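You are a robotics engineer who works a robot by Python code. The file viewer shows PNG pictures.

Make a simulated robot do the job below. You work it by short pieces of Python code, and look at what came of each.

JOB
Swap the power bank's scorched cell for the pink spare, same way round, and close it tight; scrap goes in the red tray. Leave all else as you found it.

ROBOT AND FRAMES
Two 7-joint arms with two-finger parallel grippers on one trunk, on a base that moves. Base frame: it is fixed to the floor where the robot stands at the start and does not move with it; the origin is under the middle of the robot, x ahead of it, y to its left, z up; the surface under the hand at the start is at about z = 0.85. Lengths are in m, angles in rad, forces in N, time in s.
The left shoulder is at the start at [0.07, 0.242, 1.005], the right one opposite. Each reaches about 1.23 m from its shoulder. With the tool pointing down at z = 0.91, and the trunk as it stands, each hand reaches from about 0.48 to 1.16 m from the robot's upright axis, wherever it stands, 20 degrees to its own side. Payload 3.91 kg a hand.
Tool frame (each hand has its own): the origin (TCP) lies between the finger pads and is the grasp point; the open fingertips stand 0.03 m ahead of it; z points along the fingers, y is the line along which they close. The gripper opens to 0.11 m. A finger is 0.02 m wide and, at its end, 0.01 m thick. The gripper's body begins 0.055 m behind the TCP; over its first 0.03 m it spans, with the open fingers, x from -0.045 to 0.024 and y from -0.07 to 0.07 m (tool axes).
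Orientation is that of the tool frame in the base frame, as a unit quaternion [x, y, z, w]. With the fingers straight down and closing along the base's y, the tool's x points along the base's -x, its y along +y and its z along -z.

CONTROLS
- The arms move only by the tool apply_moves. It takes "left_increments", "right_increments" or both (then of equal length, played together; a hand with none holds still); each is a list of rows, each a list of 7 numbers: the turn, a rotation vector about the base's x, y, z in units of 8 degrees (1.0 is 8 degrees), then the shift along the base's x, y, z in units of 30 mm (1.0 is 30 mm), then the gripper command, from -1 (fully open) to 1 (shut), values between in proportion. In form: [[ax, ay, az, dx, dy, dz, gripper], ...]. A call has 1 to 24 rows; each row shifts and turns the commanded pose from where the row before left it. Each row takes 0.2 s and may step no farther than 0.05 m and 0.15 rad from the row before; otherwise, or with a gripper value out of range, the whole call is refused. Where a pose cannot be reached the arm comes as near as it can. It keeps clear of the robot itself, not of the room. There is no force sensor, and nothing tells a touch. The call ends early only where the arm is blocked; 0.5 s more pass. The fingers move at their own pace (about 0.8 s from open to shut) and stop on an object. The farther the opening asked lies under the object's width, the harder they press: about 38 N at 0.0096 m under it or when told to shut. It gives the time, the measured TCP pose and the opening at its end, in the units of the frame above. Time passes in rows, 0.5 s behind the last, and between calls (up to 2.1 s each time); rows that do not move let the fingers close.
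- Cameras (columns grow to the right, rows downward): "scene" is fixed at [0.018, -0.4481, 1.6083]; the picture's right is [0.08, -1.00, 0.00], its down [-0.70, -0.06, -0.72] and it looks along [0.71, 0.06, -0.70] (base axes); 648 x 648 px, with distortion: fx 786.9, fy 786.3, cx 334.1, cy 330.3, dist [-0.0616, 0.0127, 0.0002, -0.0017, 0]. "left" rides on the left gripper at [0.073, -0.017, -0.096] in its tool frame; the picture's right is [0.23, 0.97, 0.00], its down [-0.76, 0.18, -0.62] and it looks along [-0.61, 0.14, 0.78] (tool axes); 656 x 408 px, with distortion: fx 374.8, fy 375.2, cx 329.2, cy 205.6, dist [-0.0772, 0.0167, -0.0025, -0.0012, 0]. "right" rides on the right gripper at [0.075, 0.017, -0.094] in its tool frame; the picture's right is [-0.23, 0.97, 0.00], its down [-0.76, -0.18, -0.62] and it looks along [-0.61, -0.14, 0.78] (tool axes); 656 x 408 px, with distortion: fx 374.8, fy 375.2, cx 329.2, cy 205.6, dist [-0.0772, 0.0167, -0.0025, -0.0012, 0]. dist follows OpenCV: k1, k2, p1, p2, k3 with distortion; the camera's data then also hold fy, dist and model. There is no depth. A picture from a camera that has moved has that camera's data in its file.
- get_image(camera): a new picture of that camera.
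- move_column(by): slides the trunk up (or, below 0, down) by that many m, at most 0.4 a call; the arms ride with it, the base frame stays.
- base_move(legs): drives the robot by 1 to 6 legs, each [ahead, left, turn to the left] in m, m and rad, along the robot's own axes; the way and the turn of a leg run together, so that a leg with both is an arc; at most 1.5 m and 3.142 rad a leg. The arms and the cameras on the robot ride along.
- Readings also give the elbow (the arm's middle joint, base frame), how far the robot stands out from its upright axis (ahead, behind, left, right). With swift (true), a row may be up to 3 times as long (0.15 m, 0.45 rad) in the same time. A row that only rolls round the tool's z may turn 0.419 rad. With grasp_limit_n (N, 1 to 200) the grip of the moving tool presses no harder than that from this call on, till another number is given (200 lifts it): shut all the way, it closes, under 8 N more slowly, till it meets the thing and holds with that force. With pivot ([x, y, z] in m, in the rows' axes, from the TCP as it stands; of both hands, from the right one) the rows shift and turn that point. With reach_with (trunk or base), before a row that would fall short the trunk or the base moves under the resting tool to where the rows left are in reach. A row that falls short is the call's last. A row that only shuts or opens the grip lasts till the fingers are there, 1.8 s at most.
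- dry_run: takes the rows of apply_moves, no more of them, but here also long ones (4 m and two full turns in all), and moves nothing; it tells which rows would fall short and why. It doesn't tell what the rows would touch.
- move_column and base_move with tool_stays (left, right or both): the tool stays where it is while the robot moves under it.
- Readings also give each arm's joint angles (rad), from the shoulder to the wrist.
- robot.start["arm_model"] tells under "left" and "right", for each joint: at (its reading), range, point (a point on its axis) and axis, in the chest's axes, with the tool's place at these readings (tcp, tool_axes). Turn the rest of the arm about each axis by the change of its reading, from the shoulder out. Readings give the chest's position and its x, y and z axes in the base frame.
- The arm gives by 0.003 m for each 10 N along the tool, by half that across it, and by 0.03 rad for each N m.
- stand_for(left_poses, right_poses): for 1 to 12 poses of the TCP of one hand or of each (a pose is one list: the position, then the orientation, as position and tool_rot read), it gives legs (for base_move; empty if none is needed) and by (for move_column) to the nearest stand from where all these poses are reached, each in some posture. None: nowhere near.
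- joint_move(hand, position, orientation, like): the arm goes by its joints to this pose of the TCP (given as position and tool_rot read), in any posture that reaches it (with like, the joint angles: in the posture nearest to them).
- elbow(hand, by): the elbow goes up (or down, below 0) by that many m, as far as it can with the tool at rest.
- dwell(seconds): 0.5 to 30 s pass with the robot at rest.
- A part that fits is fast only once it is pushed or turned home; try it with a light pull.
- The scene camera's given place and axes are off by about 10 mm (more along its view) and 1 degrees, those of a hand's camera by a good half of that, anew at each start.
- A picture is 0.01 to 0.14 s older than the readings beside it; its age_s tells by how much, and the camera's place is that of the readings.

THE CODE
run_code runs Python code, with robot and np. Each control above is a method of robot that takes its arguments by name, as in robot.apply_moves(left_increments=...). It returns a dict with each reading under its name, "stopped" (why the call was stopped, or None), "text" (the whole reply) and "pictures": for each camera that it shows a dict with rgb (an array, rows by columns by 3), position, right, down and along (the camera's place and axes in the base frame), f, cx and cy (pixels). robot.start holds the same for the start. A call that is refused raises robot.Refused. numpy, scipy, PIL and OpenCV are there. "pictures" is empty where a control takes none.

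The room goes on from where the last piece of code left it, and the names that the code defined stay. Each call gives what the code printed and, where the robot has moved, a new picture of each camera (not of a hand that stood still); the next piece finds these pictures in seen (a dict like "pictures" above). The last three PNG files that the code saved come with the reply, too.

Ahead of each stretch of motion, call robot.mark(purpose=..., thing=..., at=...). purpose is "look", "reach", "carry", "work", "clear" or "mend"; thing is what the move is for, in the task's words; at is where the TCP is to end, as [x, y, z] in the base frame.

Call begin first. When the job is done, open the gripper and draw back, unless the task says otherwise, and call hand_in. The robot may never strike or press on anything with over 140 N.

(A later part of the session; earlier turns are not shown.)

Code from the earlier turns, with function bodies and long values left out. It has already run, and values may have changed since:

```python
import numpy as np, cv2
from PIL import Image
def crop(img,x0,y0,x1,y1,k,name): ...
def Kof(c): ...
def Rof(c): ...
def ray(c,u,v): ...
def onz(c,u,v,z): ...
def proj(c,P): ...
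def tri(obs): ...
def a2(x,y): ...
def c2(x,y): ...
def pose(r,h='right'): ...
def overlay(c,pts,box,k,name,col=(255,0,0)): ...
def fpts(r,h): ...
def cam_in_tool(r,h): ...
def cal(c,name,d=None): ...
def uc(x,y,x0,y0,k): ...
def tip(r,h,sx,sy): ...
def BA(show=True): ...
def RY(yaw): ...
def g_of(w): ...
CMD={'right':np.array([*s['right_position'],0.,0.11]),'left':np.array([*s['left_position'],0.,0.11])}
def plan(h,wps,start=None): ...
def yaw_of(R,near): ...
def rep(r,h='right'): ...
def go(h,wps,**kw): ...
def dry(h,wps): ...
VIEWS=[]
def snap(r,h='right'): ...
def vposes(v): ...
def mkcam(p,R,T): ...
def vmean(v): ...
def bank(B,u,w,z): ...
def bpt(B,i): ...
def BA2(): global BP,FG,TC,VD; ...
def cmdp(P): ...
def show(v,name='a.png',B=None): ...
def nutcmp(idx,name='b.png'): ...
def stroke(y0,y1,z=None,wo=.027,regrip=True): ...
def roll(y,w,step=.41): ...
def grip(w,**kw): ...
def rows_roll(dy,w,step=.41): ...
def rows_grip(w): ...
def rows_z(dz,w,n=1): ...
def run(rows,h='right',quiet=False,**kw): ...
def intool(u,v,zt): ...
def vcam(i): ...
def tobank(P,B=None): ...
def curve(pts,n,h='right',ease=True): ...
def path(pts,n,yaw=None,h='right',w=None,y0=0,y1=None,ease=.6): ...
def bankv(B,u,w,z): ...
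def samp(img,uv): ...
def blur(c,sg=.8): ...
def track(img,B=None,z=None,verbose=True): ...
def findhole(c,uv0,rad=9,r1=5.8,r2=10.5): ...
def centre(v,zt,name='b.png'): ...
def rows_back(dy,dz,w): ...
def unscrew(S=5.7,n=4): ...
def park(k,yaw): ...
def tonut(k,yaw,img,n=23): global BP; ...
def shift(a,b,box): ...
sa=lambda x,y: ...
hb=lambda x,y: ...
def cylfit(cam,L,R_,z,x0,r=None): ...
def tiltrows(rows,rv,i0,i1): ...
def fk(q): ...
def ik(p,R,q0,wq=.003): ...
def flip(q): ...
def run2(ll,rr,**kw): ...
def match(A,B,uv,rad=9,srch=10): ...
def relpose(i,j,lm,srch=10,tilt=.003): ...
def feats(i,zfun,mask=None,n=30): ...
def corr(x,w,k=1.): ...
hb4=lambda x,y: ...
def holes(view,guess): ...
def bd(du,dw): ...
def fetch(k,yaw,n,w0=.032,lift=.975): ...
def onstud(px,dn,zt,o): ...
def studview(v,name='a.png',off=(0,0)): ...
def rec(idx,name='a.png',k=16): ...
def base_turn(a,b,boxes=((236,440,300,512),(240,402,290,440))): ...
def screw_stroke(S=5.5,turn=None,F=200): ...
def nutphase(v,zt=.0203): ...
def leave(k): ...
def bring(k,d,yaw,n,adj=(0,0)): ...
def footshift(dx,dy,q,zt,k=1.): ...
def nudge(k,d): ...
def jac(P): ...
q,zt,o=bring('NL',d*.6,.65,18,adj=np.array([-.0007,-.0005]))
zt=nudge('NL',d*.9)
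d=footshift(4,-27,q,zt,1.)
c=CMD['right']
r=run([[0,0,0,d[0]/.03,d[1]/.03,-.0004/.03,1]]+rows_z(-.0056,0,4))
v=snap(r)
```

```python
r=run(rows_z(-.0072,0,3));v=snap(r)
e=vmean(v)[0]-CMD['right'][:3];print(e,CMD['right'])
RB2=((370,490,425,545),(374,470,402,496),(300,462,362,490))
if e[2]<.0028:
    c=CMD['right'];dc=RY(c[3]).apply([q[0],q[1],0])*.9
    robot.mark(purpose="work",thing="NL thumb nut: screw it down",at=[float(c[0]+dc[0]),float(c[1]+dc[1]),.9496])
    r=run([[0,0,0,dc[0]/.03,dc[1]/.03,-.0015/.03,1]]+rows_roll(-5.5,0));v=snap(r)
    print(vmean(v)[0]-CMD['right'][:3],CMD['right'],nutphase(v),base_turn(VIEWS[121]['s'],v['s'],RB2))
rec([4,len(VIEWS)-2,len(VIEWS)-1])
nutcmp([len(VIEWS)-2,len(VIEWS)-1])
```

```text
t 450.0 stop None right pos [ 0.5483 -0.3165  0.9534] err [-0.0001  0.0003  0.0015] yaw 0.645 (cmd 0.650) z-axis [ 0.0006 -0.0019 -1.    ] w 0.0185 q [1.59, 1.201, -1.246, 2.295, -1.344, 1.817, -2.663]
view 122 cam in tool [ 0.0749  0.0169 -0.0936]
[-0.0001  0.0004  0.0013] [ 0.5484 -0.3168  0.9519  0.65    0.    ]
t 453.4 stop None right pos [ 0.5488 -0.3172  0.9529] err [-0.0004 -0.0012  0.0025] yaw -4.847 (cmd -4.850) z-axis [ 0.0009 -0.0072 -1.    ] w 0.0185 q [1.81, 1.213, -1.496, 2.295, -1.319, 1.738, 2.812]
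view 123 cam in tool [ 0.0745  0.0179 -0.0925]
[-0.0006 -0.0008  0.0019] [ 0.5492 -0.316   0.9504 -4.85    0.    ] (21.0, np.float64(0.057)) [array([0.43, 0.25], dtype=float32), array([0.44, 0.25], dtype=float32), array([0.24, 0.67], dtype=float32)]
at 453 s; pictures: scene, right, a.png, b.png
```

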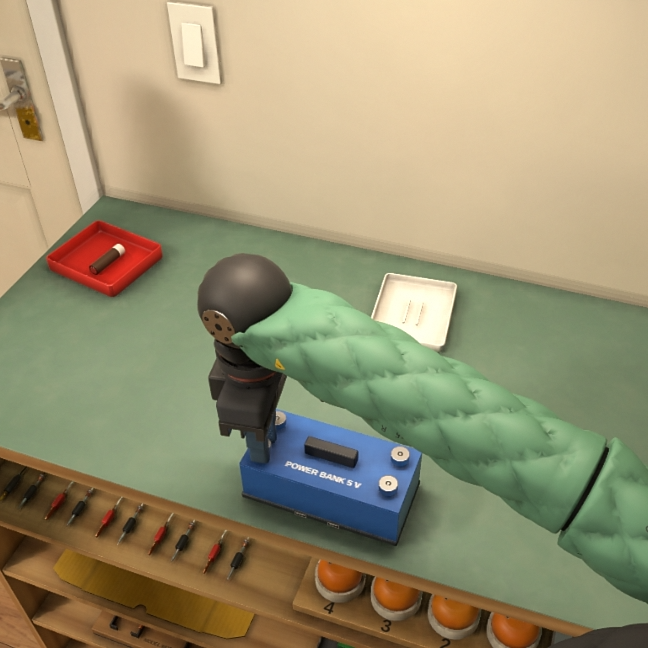

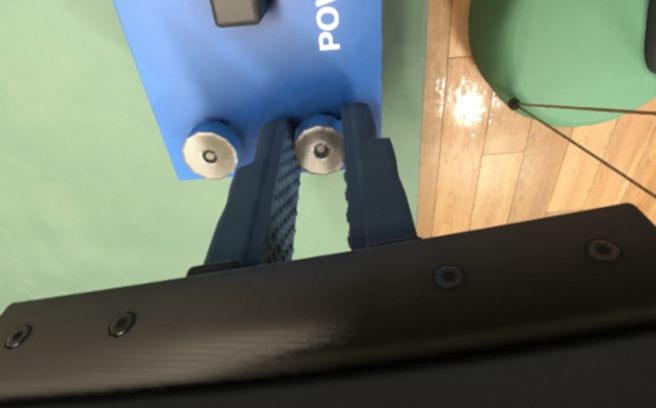

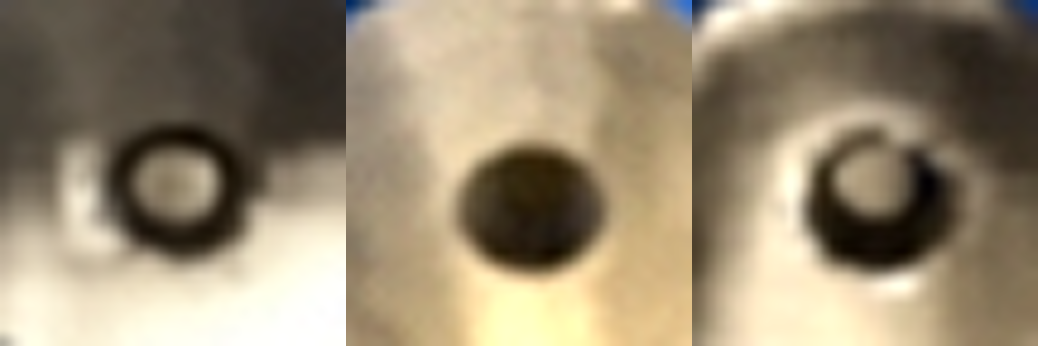

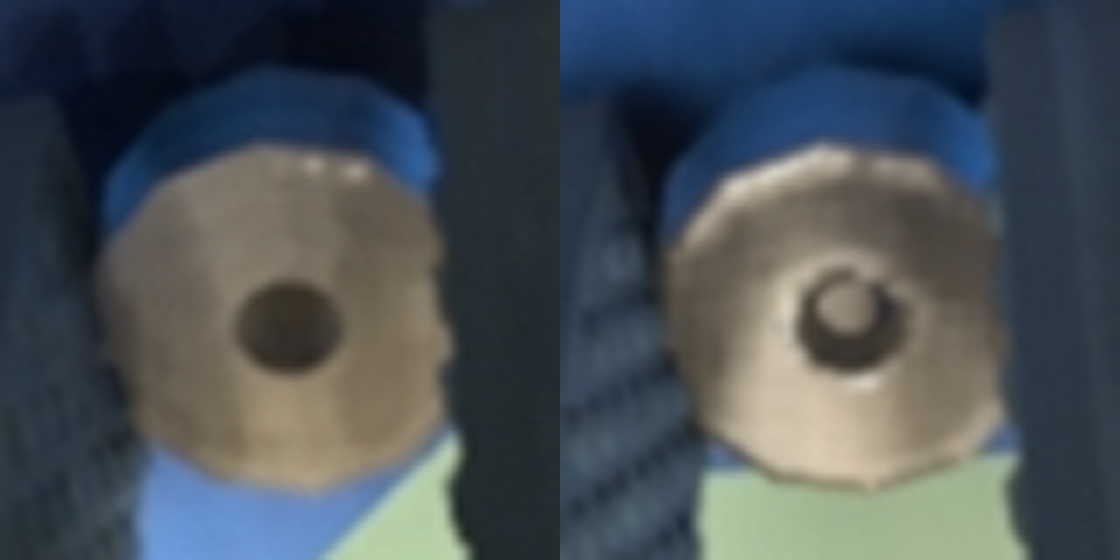

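```python
v=screw_stroke();print(vmean(v)[0]-CMD['right'][:3],nutphase(v),base_turn(VIEWS[121]['s'],v['s'],RB2))
v=screw_stroke();print(vmean(v)[0]-CMD['right'][:3],nutphase(v),base_turn(VIEWS[121]['s'],v['s'],RB2))
n=len(VIEWS)
rec([4,n-3,n-2,n-1])
nutcmp([n-2,n-1])
```

```text
t 461.0 stop None right pos [ 0.5504 -0.3148  0.9522] err [0.0012 0.0012 0.0022] yaw -4.851 (cmd -4.850) z-axis [ 0.0015  0.0013 -1.    ] w 0.0185 q [1.803, 1.215, -1.494, 2.297, -1.323, 1.73, 2.815]
view 124 cam in tool [ 0.0743  0.0193 -0.0926]
[0.0002 0.0018 0.0015] (7.5, np.float64(0.155)) [array([0.22, 0.14], dtype=float32), array([0.21, 0.12], dtype=float32), array([0.11, 0.33], dtype=float32)]
t 468.6 stop None right pos [ 0.5484 -0.3148  0.9509] err [-0.0008  0.0012  0.0013] yaw -4.854 (cmd -4.850) z-axis [ 0.  0. -1.] w 0.0185 q [1.803, 1.213, -1.494, 2.295, -1.323, 1.733, 2.817]
view 125 cam in tool [ 0.0759  0.0156 -0.0932]
[-0.0001  0.0006  0.0008] (21.5, np.float64(0.078)) [array([0.2 , 0.16], dtype=float32), array([0.22, 0.1 ], dtype=float32), array([0.1 , 0.39], dtype=float32)]
at 469 s; pictures: scene, a.png, b.png
```

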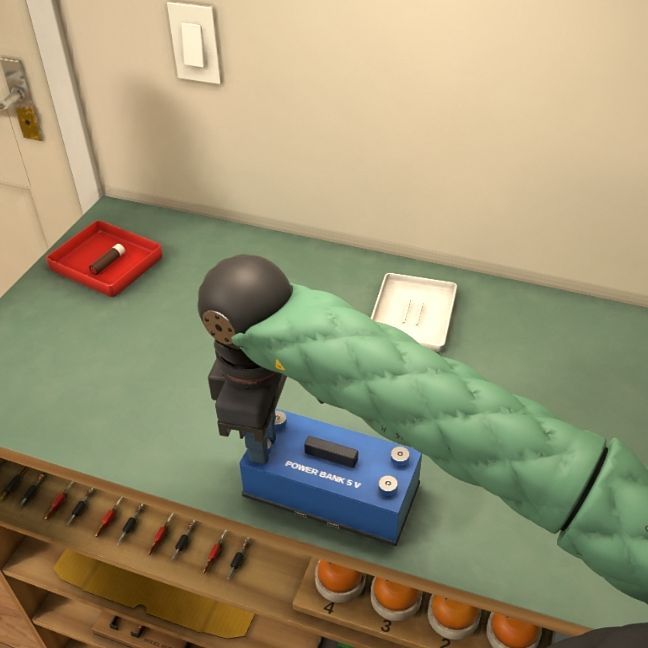

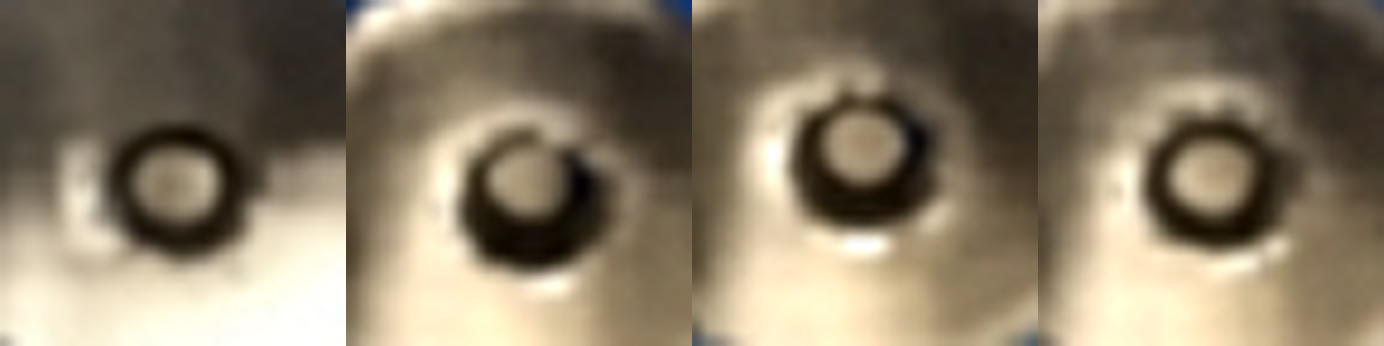

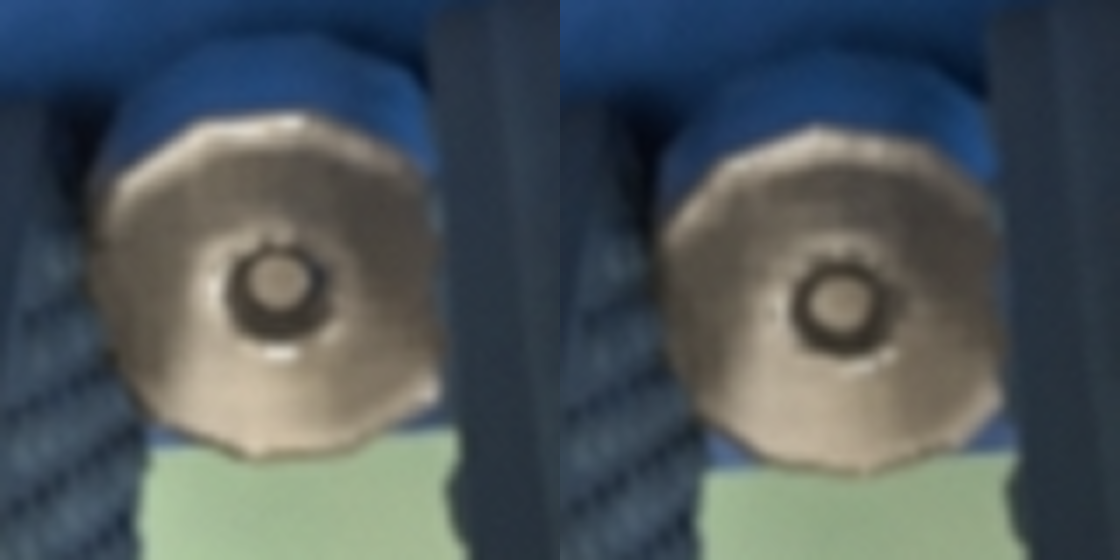

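```python
def lagof(v):
    p,R=vmean(v);m=R.apply([1,0,0]);y=np.arctan2(-m[1],-m[0]);return round(float((y-v['cmd'][3]+np.pi)%(2*np.pi)-np.pi),3)
v=screw_stroke(turn=3.6);print(vmean(v)[0]-CMD['right'][:3],lagof(v),nutphase(v),base_turn(VIEWS[125]['s'],v['s'],RB2))
n=len(VIEWS)
rec([4,n-2,n-1])
nutcmp([n-2,n-1])
```

```text
t 475.6 stop None right pos [ 0.5485 -0.3153  0.951 ] err [-0.0007  0.0007  0.0018] yaw -2.947 (cmd -2.950) z-axis [-0.0022  0.0018 -1.    ] w 0.0191 q [1.717, 1.211, -1.401, 2.295, -1.332, 1.759, 0.916]
view 126 cam in tool [ 0.0744  0.017  -0.0935]
[-0.0009  0.0007  0.0015] 0.003 (27.5, np.float64(0.067)) [array([ 0.01, -0.01], dtype=float32), array([-0.01,  0.01], dtype=float32), array([-0.03,  0.06], dtype=float32)]
at 476 s; pictures: scene, right, a.png, b.png
```

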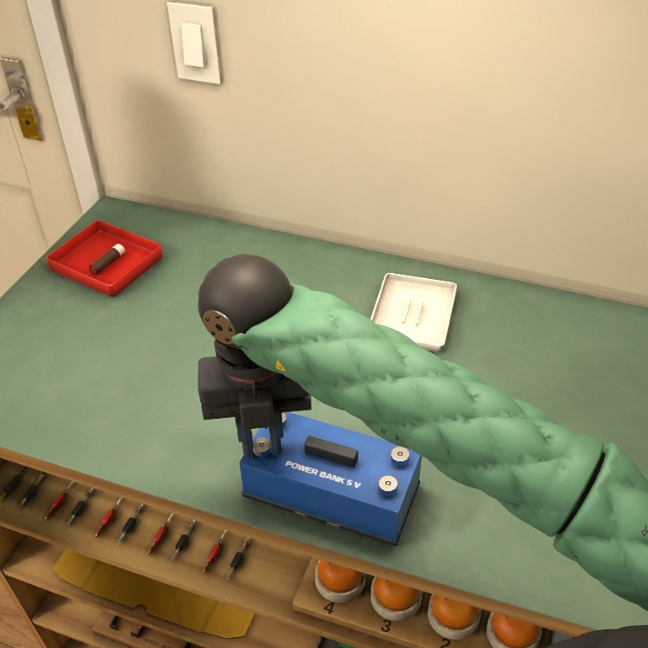

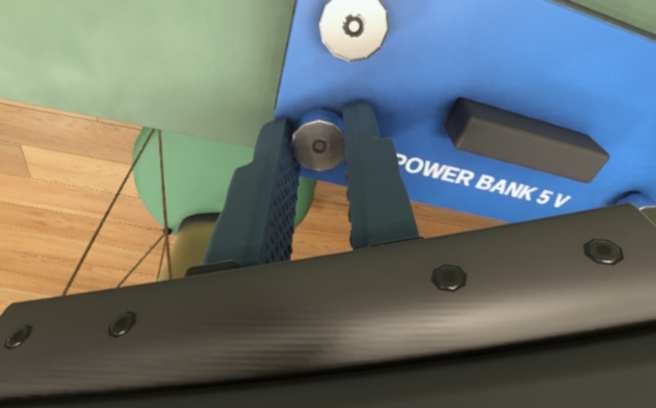

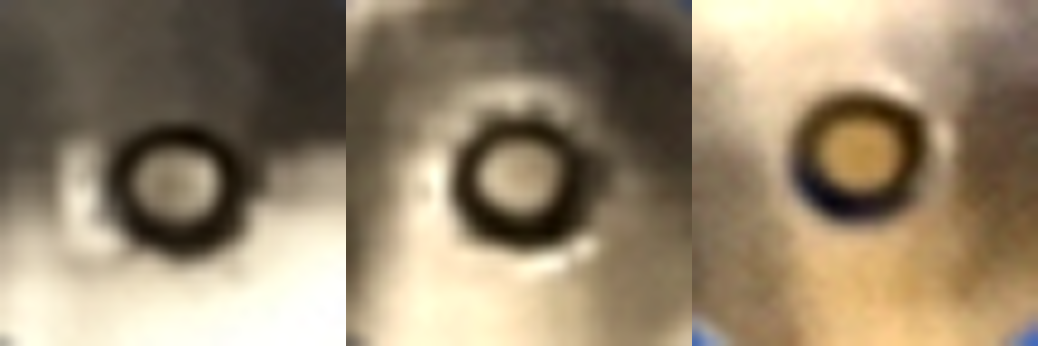

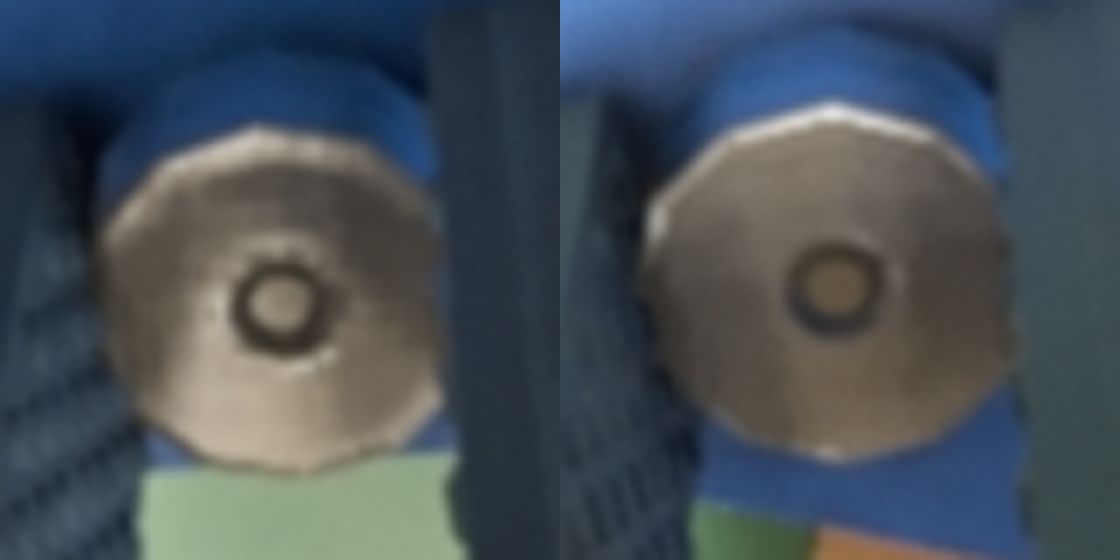

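```python
r=run(rows_roll(-.3,0));v=snap(r);print(vmean(v)[0]-CMD['right'][:3],lagof(v),nutphase(v),base_turn(VIEWS[125]['s'],v['s'],RB2))
n=len(VIEWS)
nutcmp([n-2,n-1])
```

```text
t 476.2 stop None right pos [ 0.5485 -0.3152  0.951 ] err [-0.0007  0.0008  0.0018] yaw -3.244 (cmd -3.250) z-axis [-0.0037  0.0062 -1.    ] w 0.0197 q [1.717, 1.213, -1.401, 2.295, -1.328, 1.759, 1.215]
view 127 cam in tool [ 0.0742  0.0185 -0.0932]
[-0.0011  0.0001  0.0014] 0.006 (12.0, np.float64(0.081)) [array([ 0.05, -0.01], dtype=float32), array([-0.01,  0.01], dtype=float32), array([-0.03,  0.07], dtype=float32)]
at 476 s; pictures: scene, right, b.png
```

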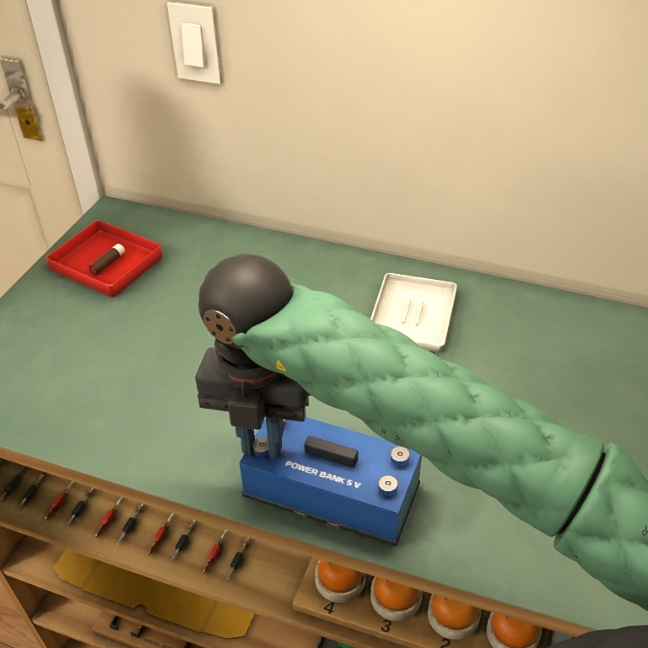

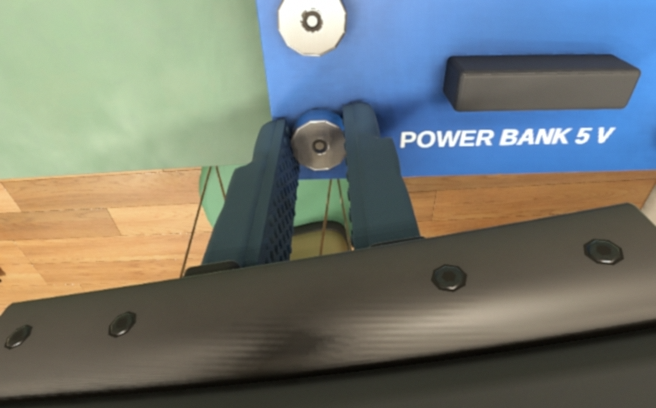

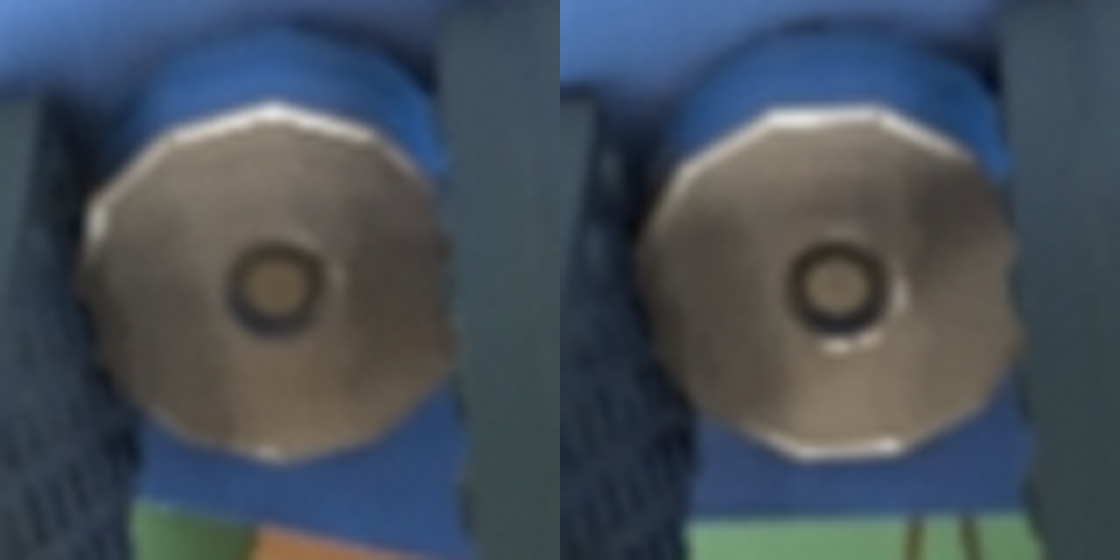

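```python
r=run(rows_roll(-.6,0,step=.2));v=snap(r);print(vmean(v)[0]-CMD['right'][:3],lagof(v),nutphase(v),base_turn(VIEWS[125]['s'],v['s'],RB2))
n=len(VIEWS)
nutcmp([n-2,n-1])
```

```text
t 477.2 stop None right pos [ 0.5488 -0.315   0.9498] err [-0.0004  0.001   0.0006] yaw -3.844 (cmd -3.850) z-axis [ 0.0014  0.0038 -1.    ] w 0.0197 q [1.763, 1.213, -1.443, 2.295, -1.321, 1.749, 1.812]
view 128 cam in tool [ 0.0735  0.0165 -0.0951]
[-0.0009  0.0017  0.0011] 0.007 (7.0, np.float64(0.143)) [array([0.06, 0.  ], dtype=float32), array([-0.01,  0.  ], dtype=float32), array([-0.01,  0.03], dtype=float32)]
at 477 s; pictures: scene, right, b.png
```

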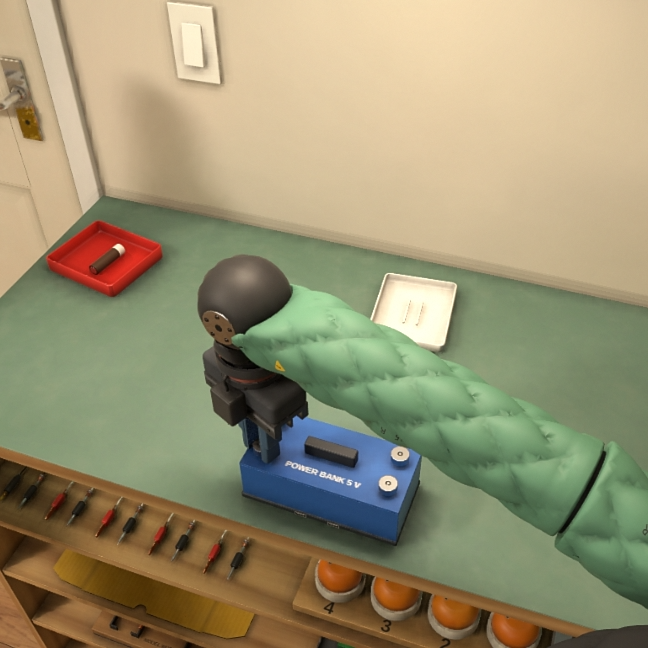

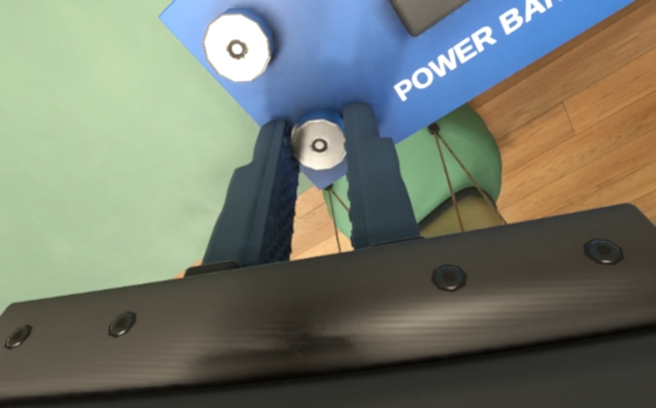

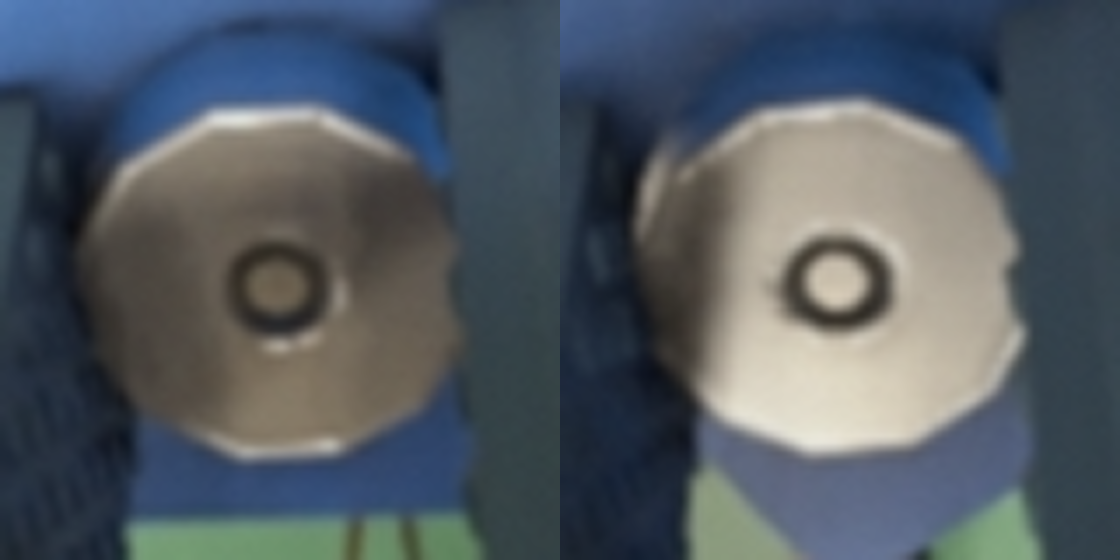

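```python
c=CMD['right'].copy();t=[c[0]+.01,c[1]+.02,1.09]
robot.mark(purpose="clear",thing="power bank, closed",at=[float(x) for x in t])
rr=rows_grip(.03)
run(rr,quiet=True)
rr=path([(c[0],c[1],.985),t],7,w=[(.3,.03),(1,.11)])
dr=robot.dry_run(right_increments=rr);assert 'every row' in dr['text'],dr['text']
r=run(rr);v=snap(r)
print(r['text'])
s0=robot.start['pictures']['scene']['rgb'];s1=v['s']['rgb']
Image.fromarray(np.hstack([s0,s1])).save('a.png')
A=cv2.resize(s0[390:560,220:440],None,fx=3,fy=3,interpolation=cv2.INTER_CUBIC);B=cv2.resize(s1[390:560,220:440],None,fx=3,fy=3,interpolation=cv2.INTER_CUBIC)
Image.fromarray(np.hstack([A,B])).save('b.png')
```

```text
t 479.8 stop None right pos [ 0.5589 -0.2942  1.0899] err [-0.0003  0.0018 -0.0001] yaw -3.852 (cmd -3.850) z-axis [-0.0037  0.0014 -1.    ] w 0.1098 q [1.925, 1.091, -1.349, 2.152, -1.124, 1.908, 1.869]
view 129 cam in tool [ 0.074   0.0169 -0.0937]
t: 479.8
left_position: [0.8482, 0.2211, 1.0905]
left_tool_rot: [0.0, 1.0, 0.001, -0.001]
left_width: 0.1101
left_joint angles: [1.909, 0.679, -1.534, 1.475, -1.333, 1.836, -2.309]
left_elbow: [0.4869, 0.5522, 1.145]
right_position: [0.5589, -0.2942, 1.0899]
right_tool_rot: [0.938, -0.348, -0.002, 0.0]
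right_width: 0.1098
right_joint angles: [1.925, 1.091, -1.349, 2.152, -1.124, 1.908, 1.869]
right_elbow: [0.3341, -0.7057, 1.103]
right joints allow a turn about the tool's z of: [1.222, -4.887]
trunk travel left (down, up): [-0.446, 0.494]
robot x, y, heading: [0.0004, -0.0005, 0.001]
stands out: [0.912, 0.27, 0.638, 0.793]
chest position: [0.0095, -0.0004, 0.9976]
chest axes: [[1.0, -0.0001, -0.0092], [0.0002, 1.0, 0.0008], [0.0092, -0.0008, 1.0]]
at 480 s; pictures: scene, right, a.png, b.png
```

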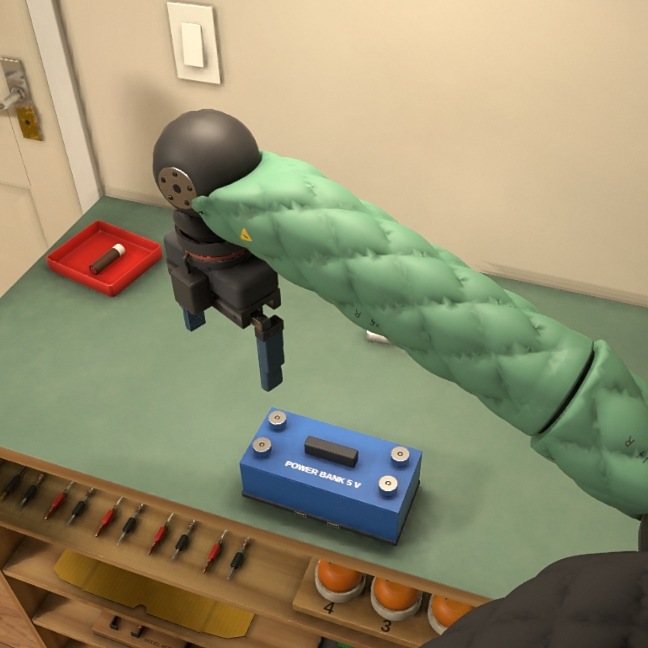

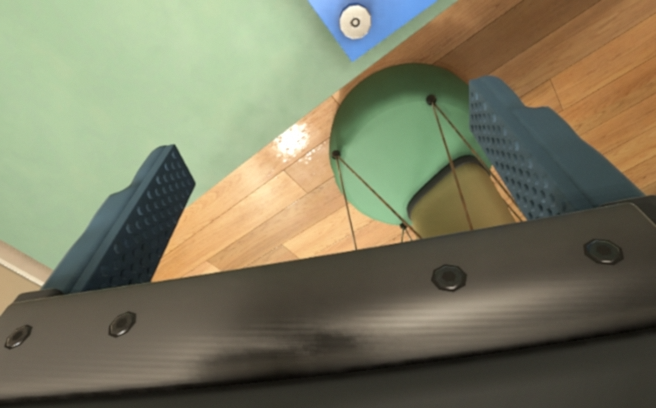

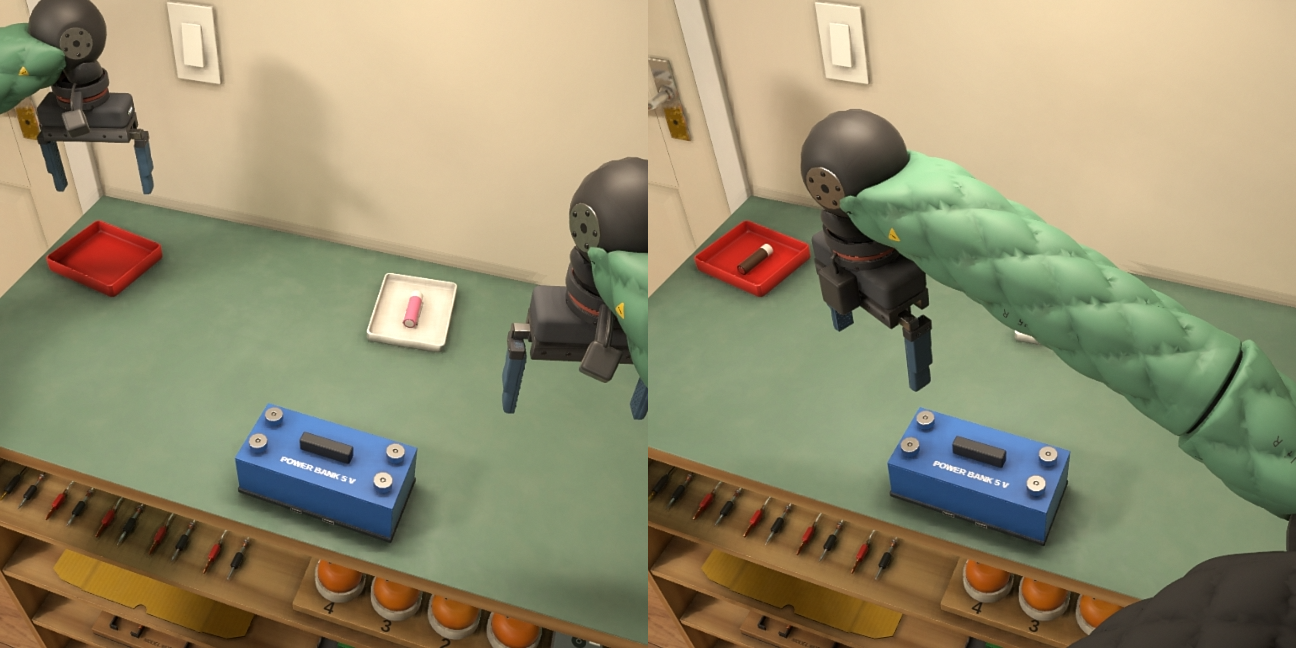

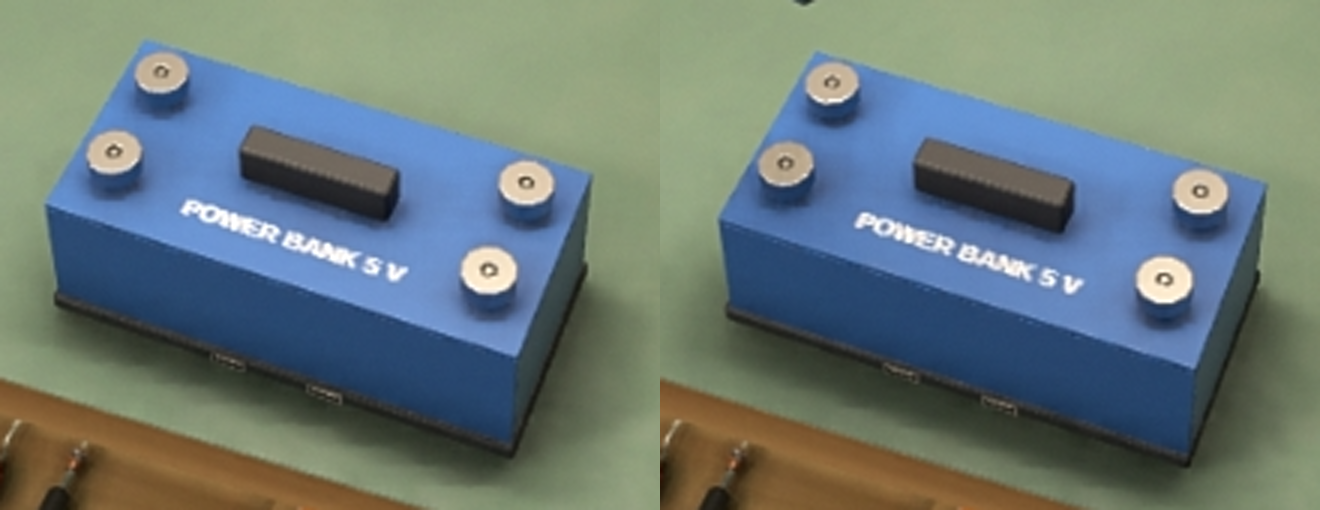

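Request:
hand_in()

```text
Handed in.
```

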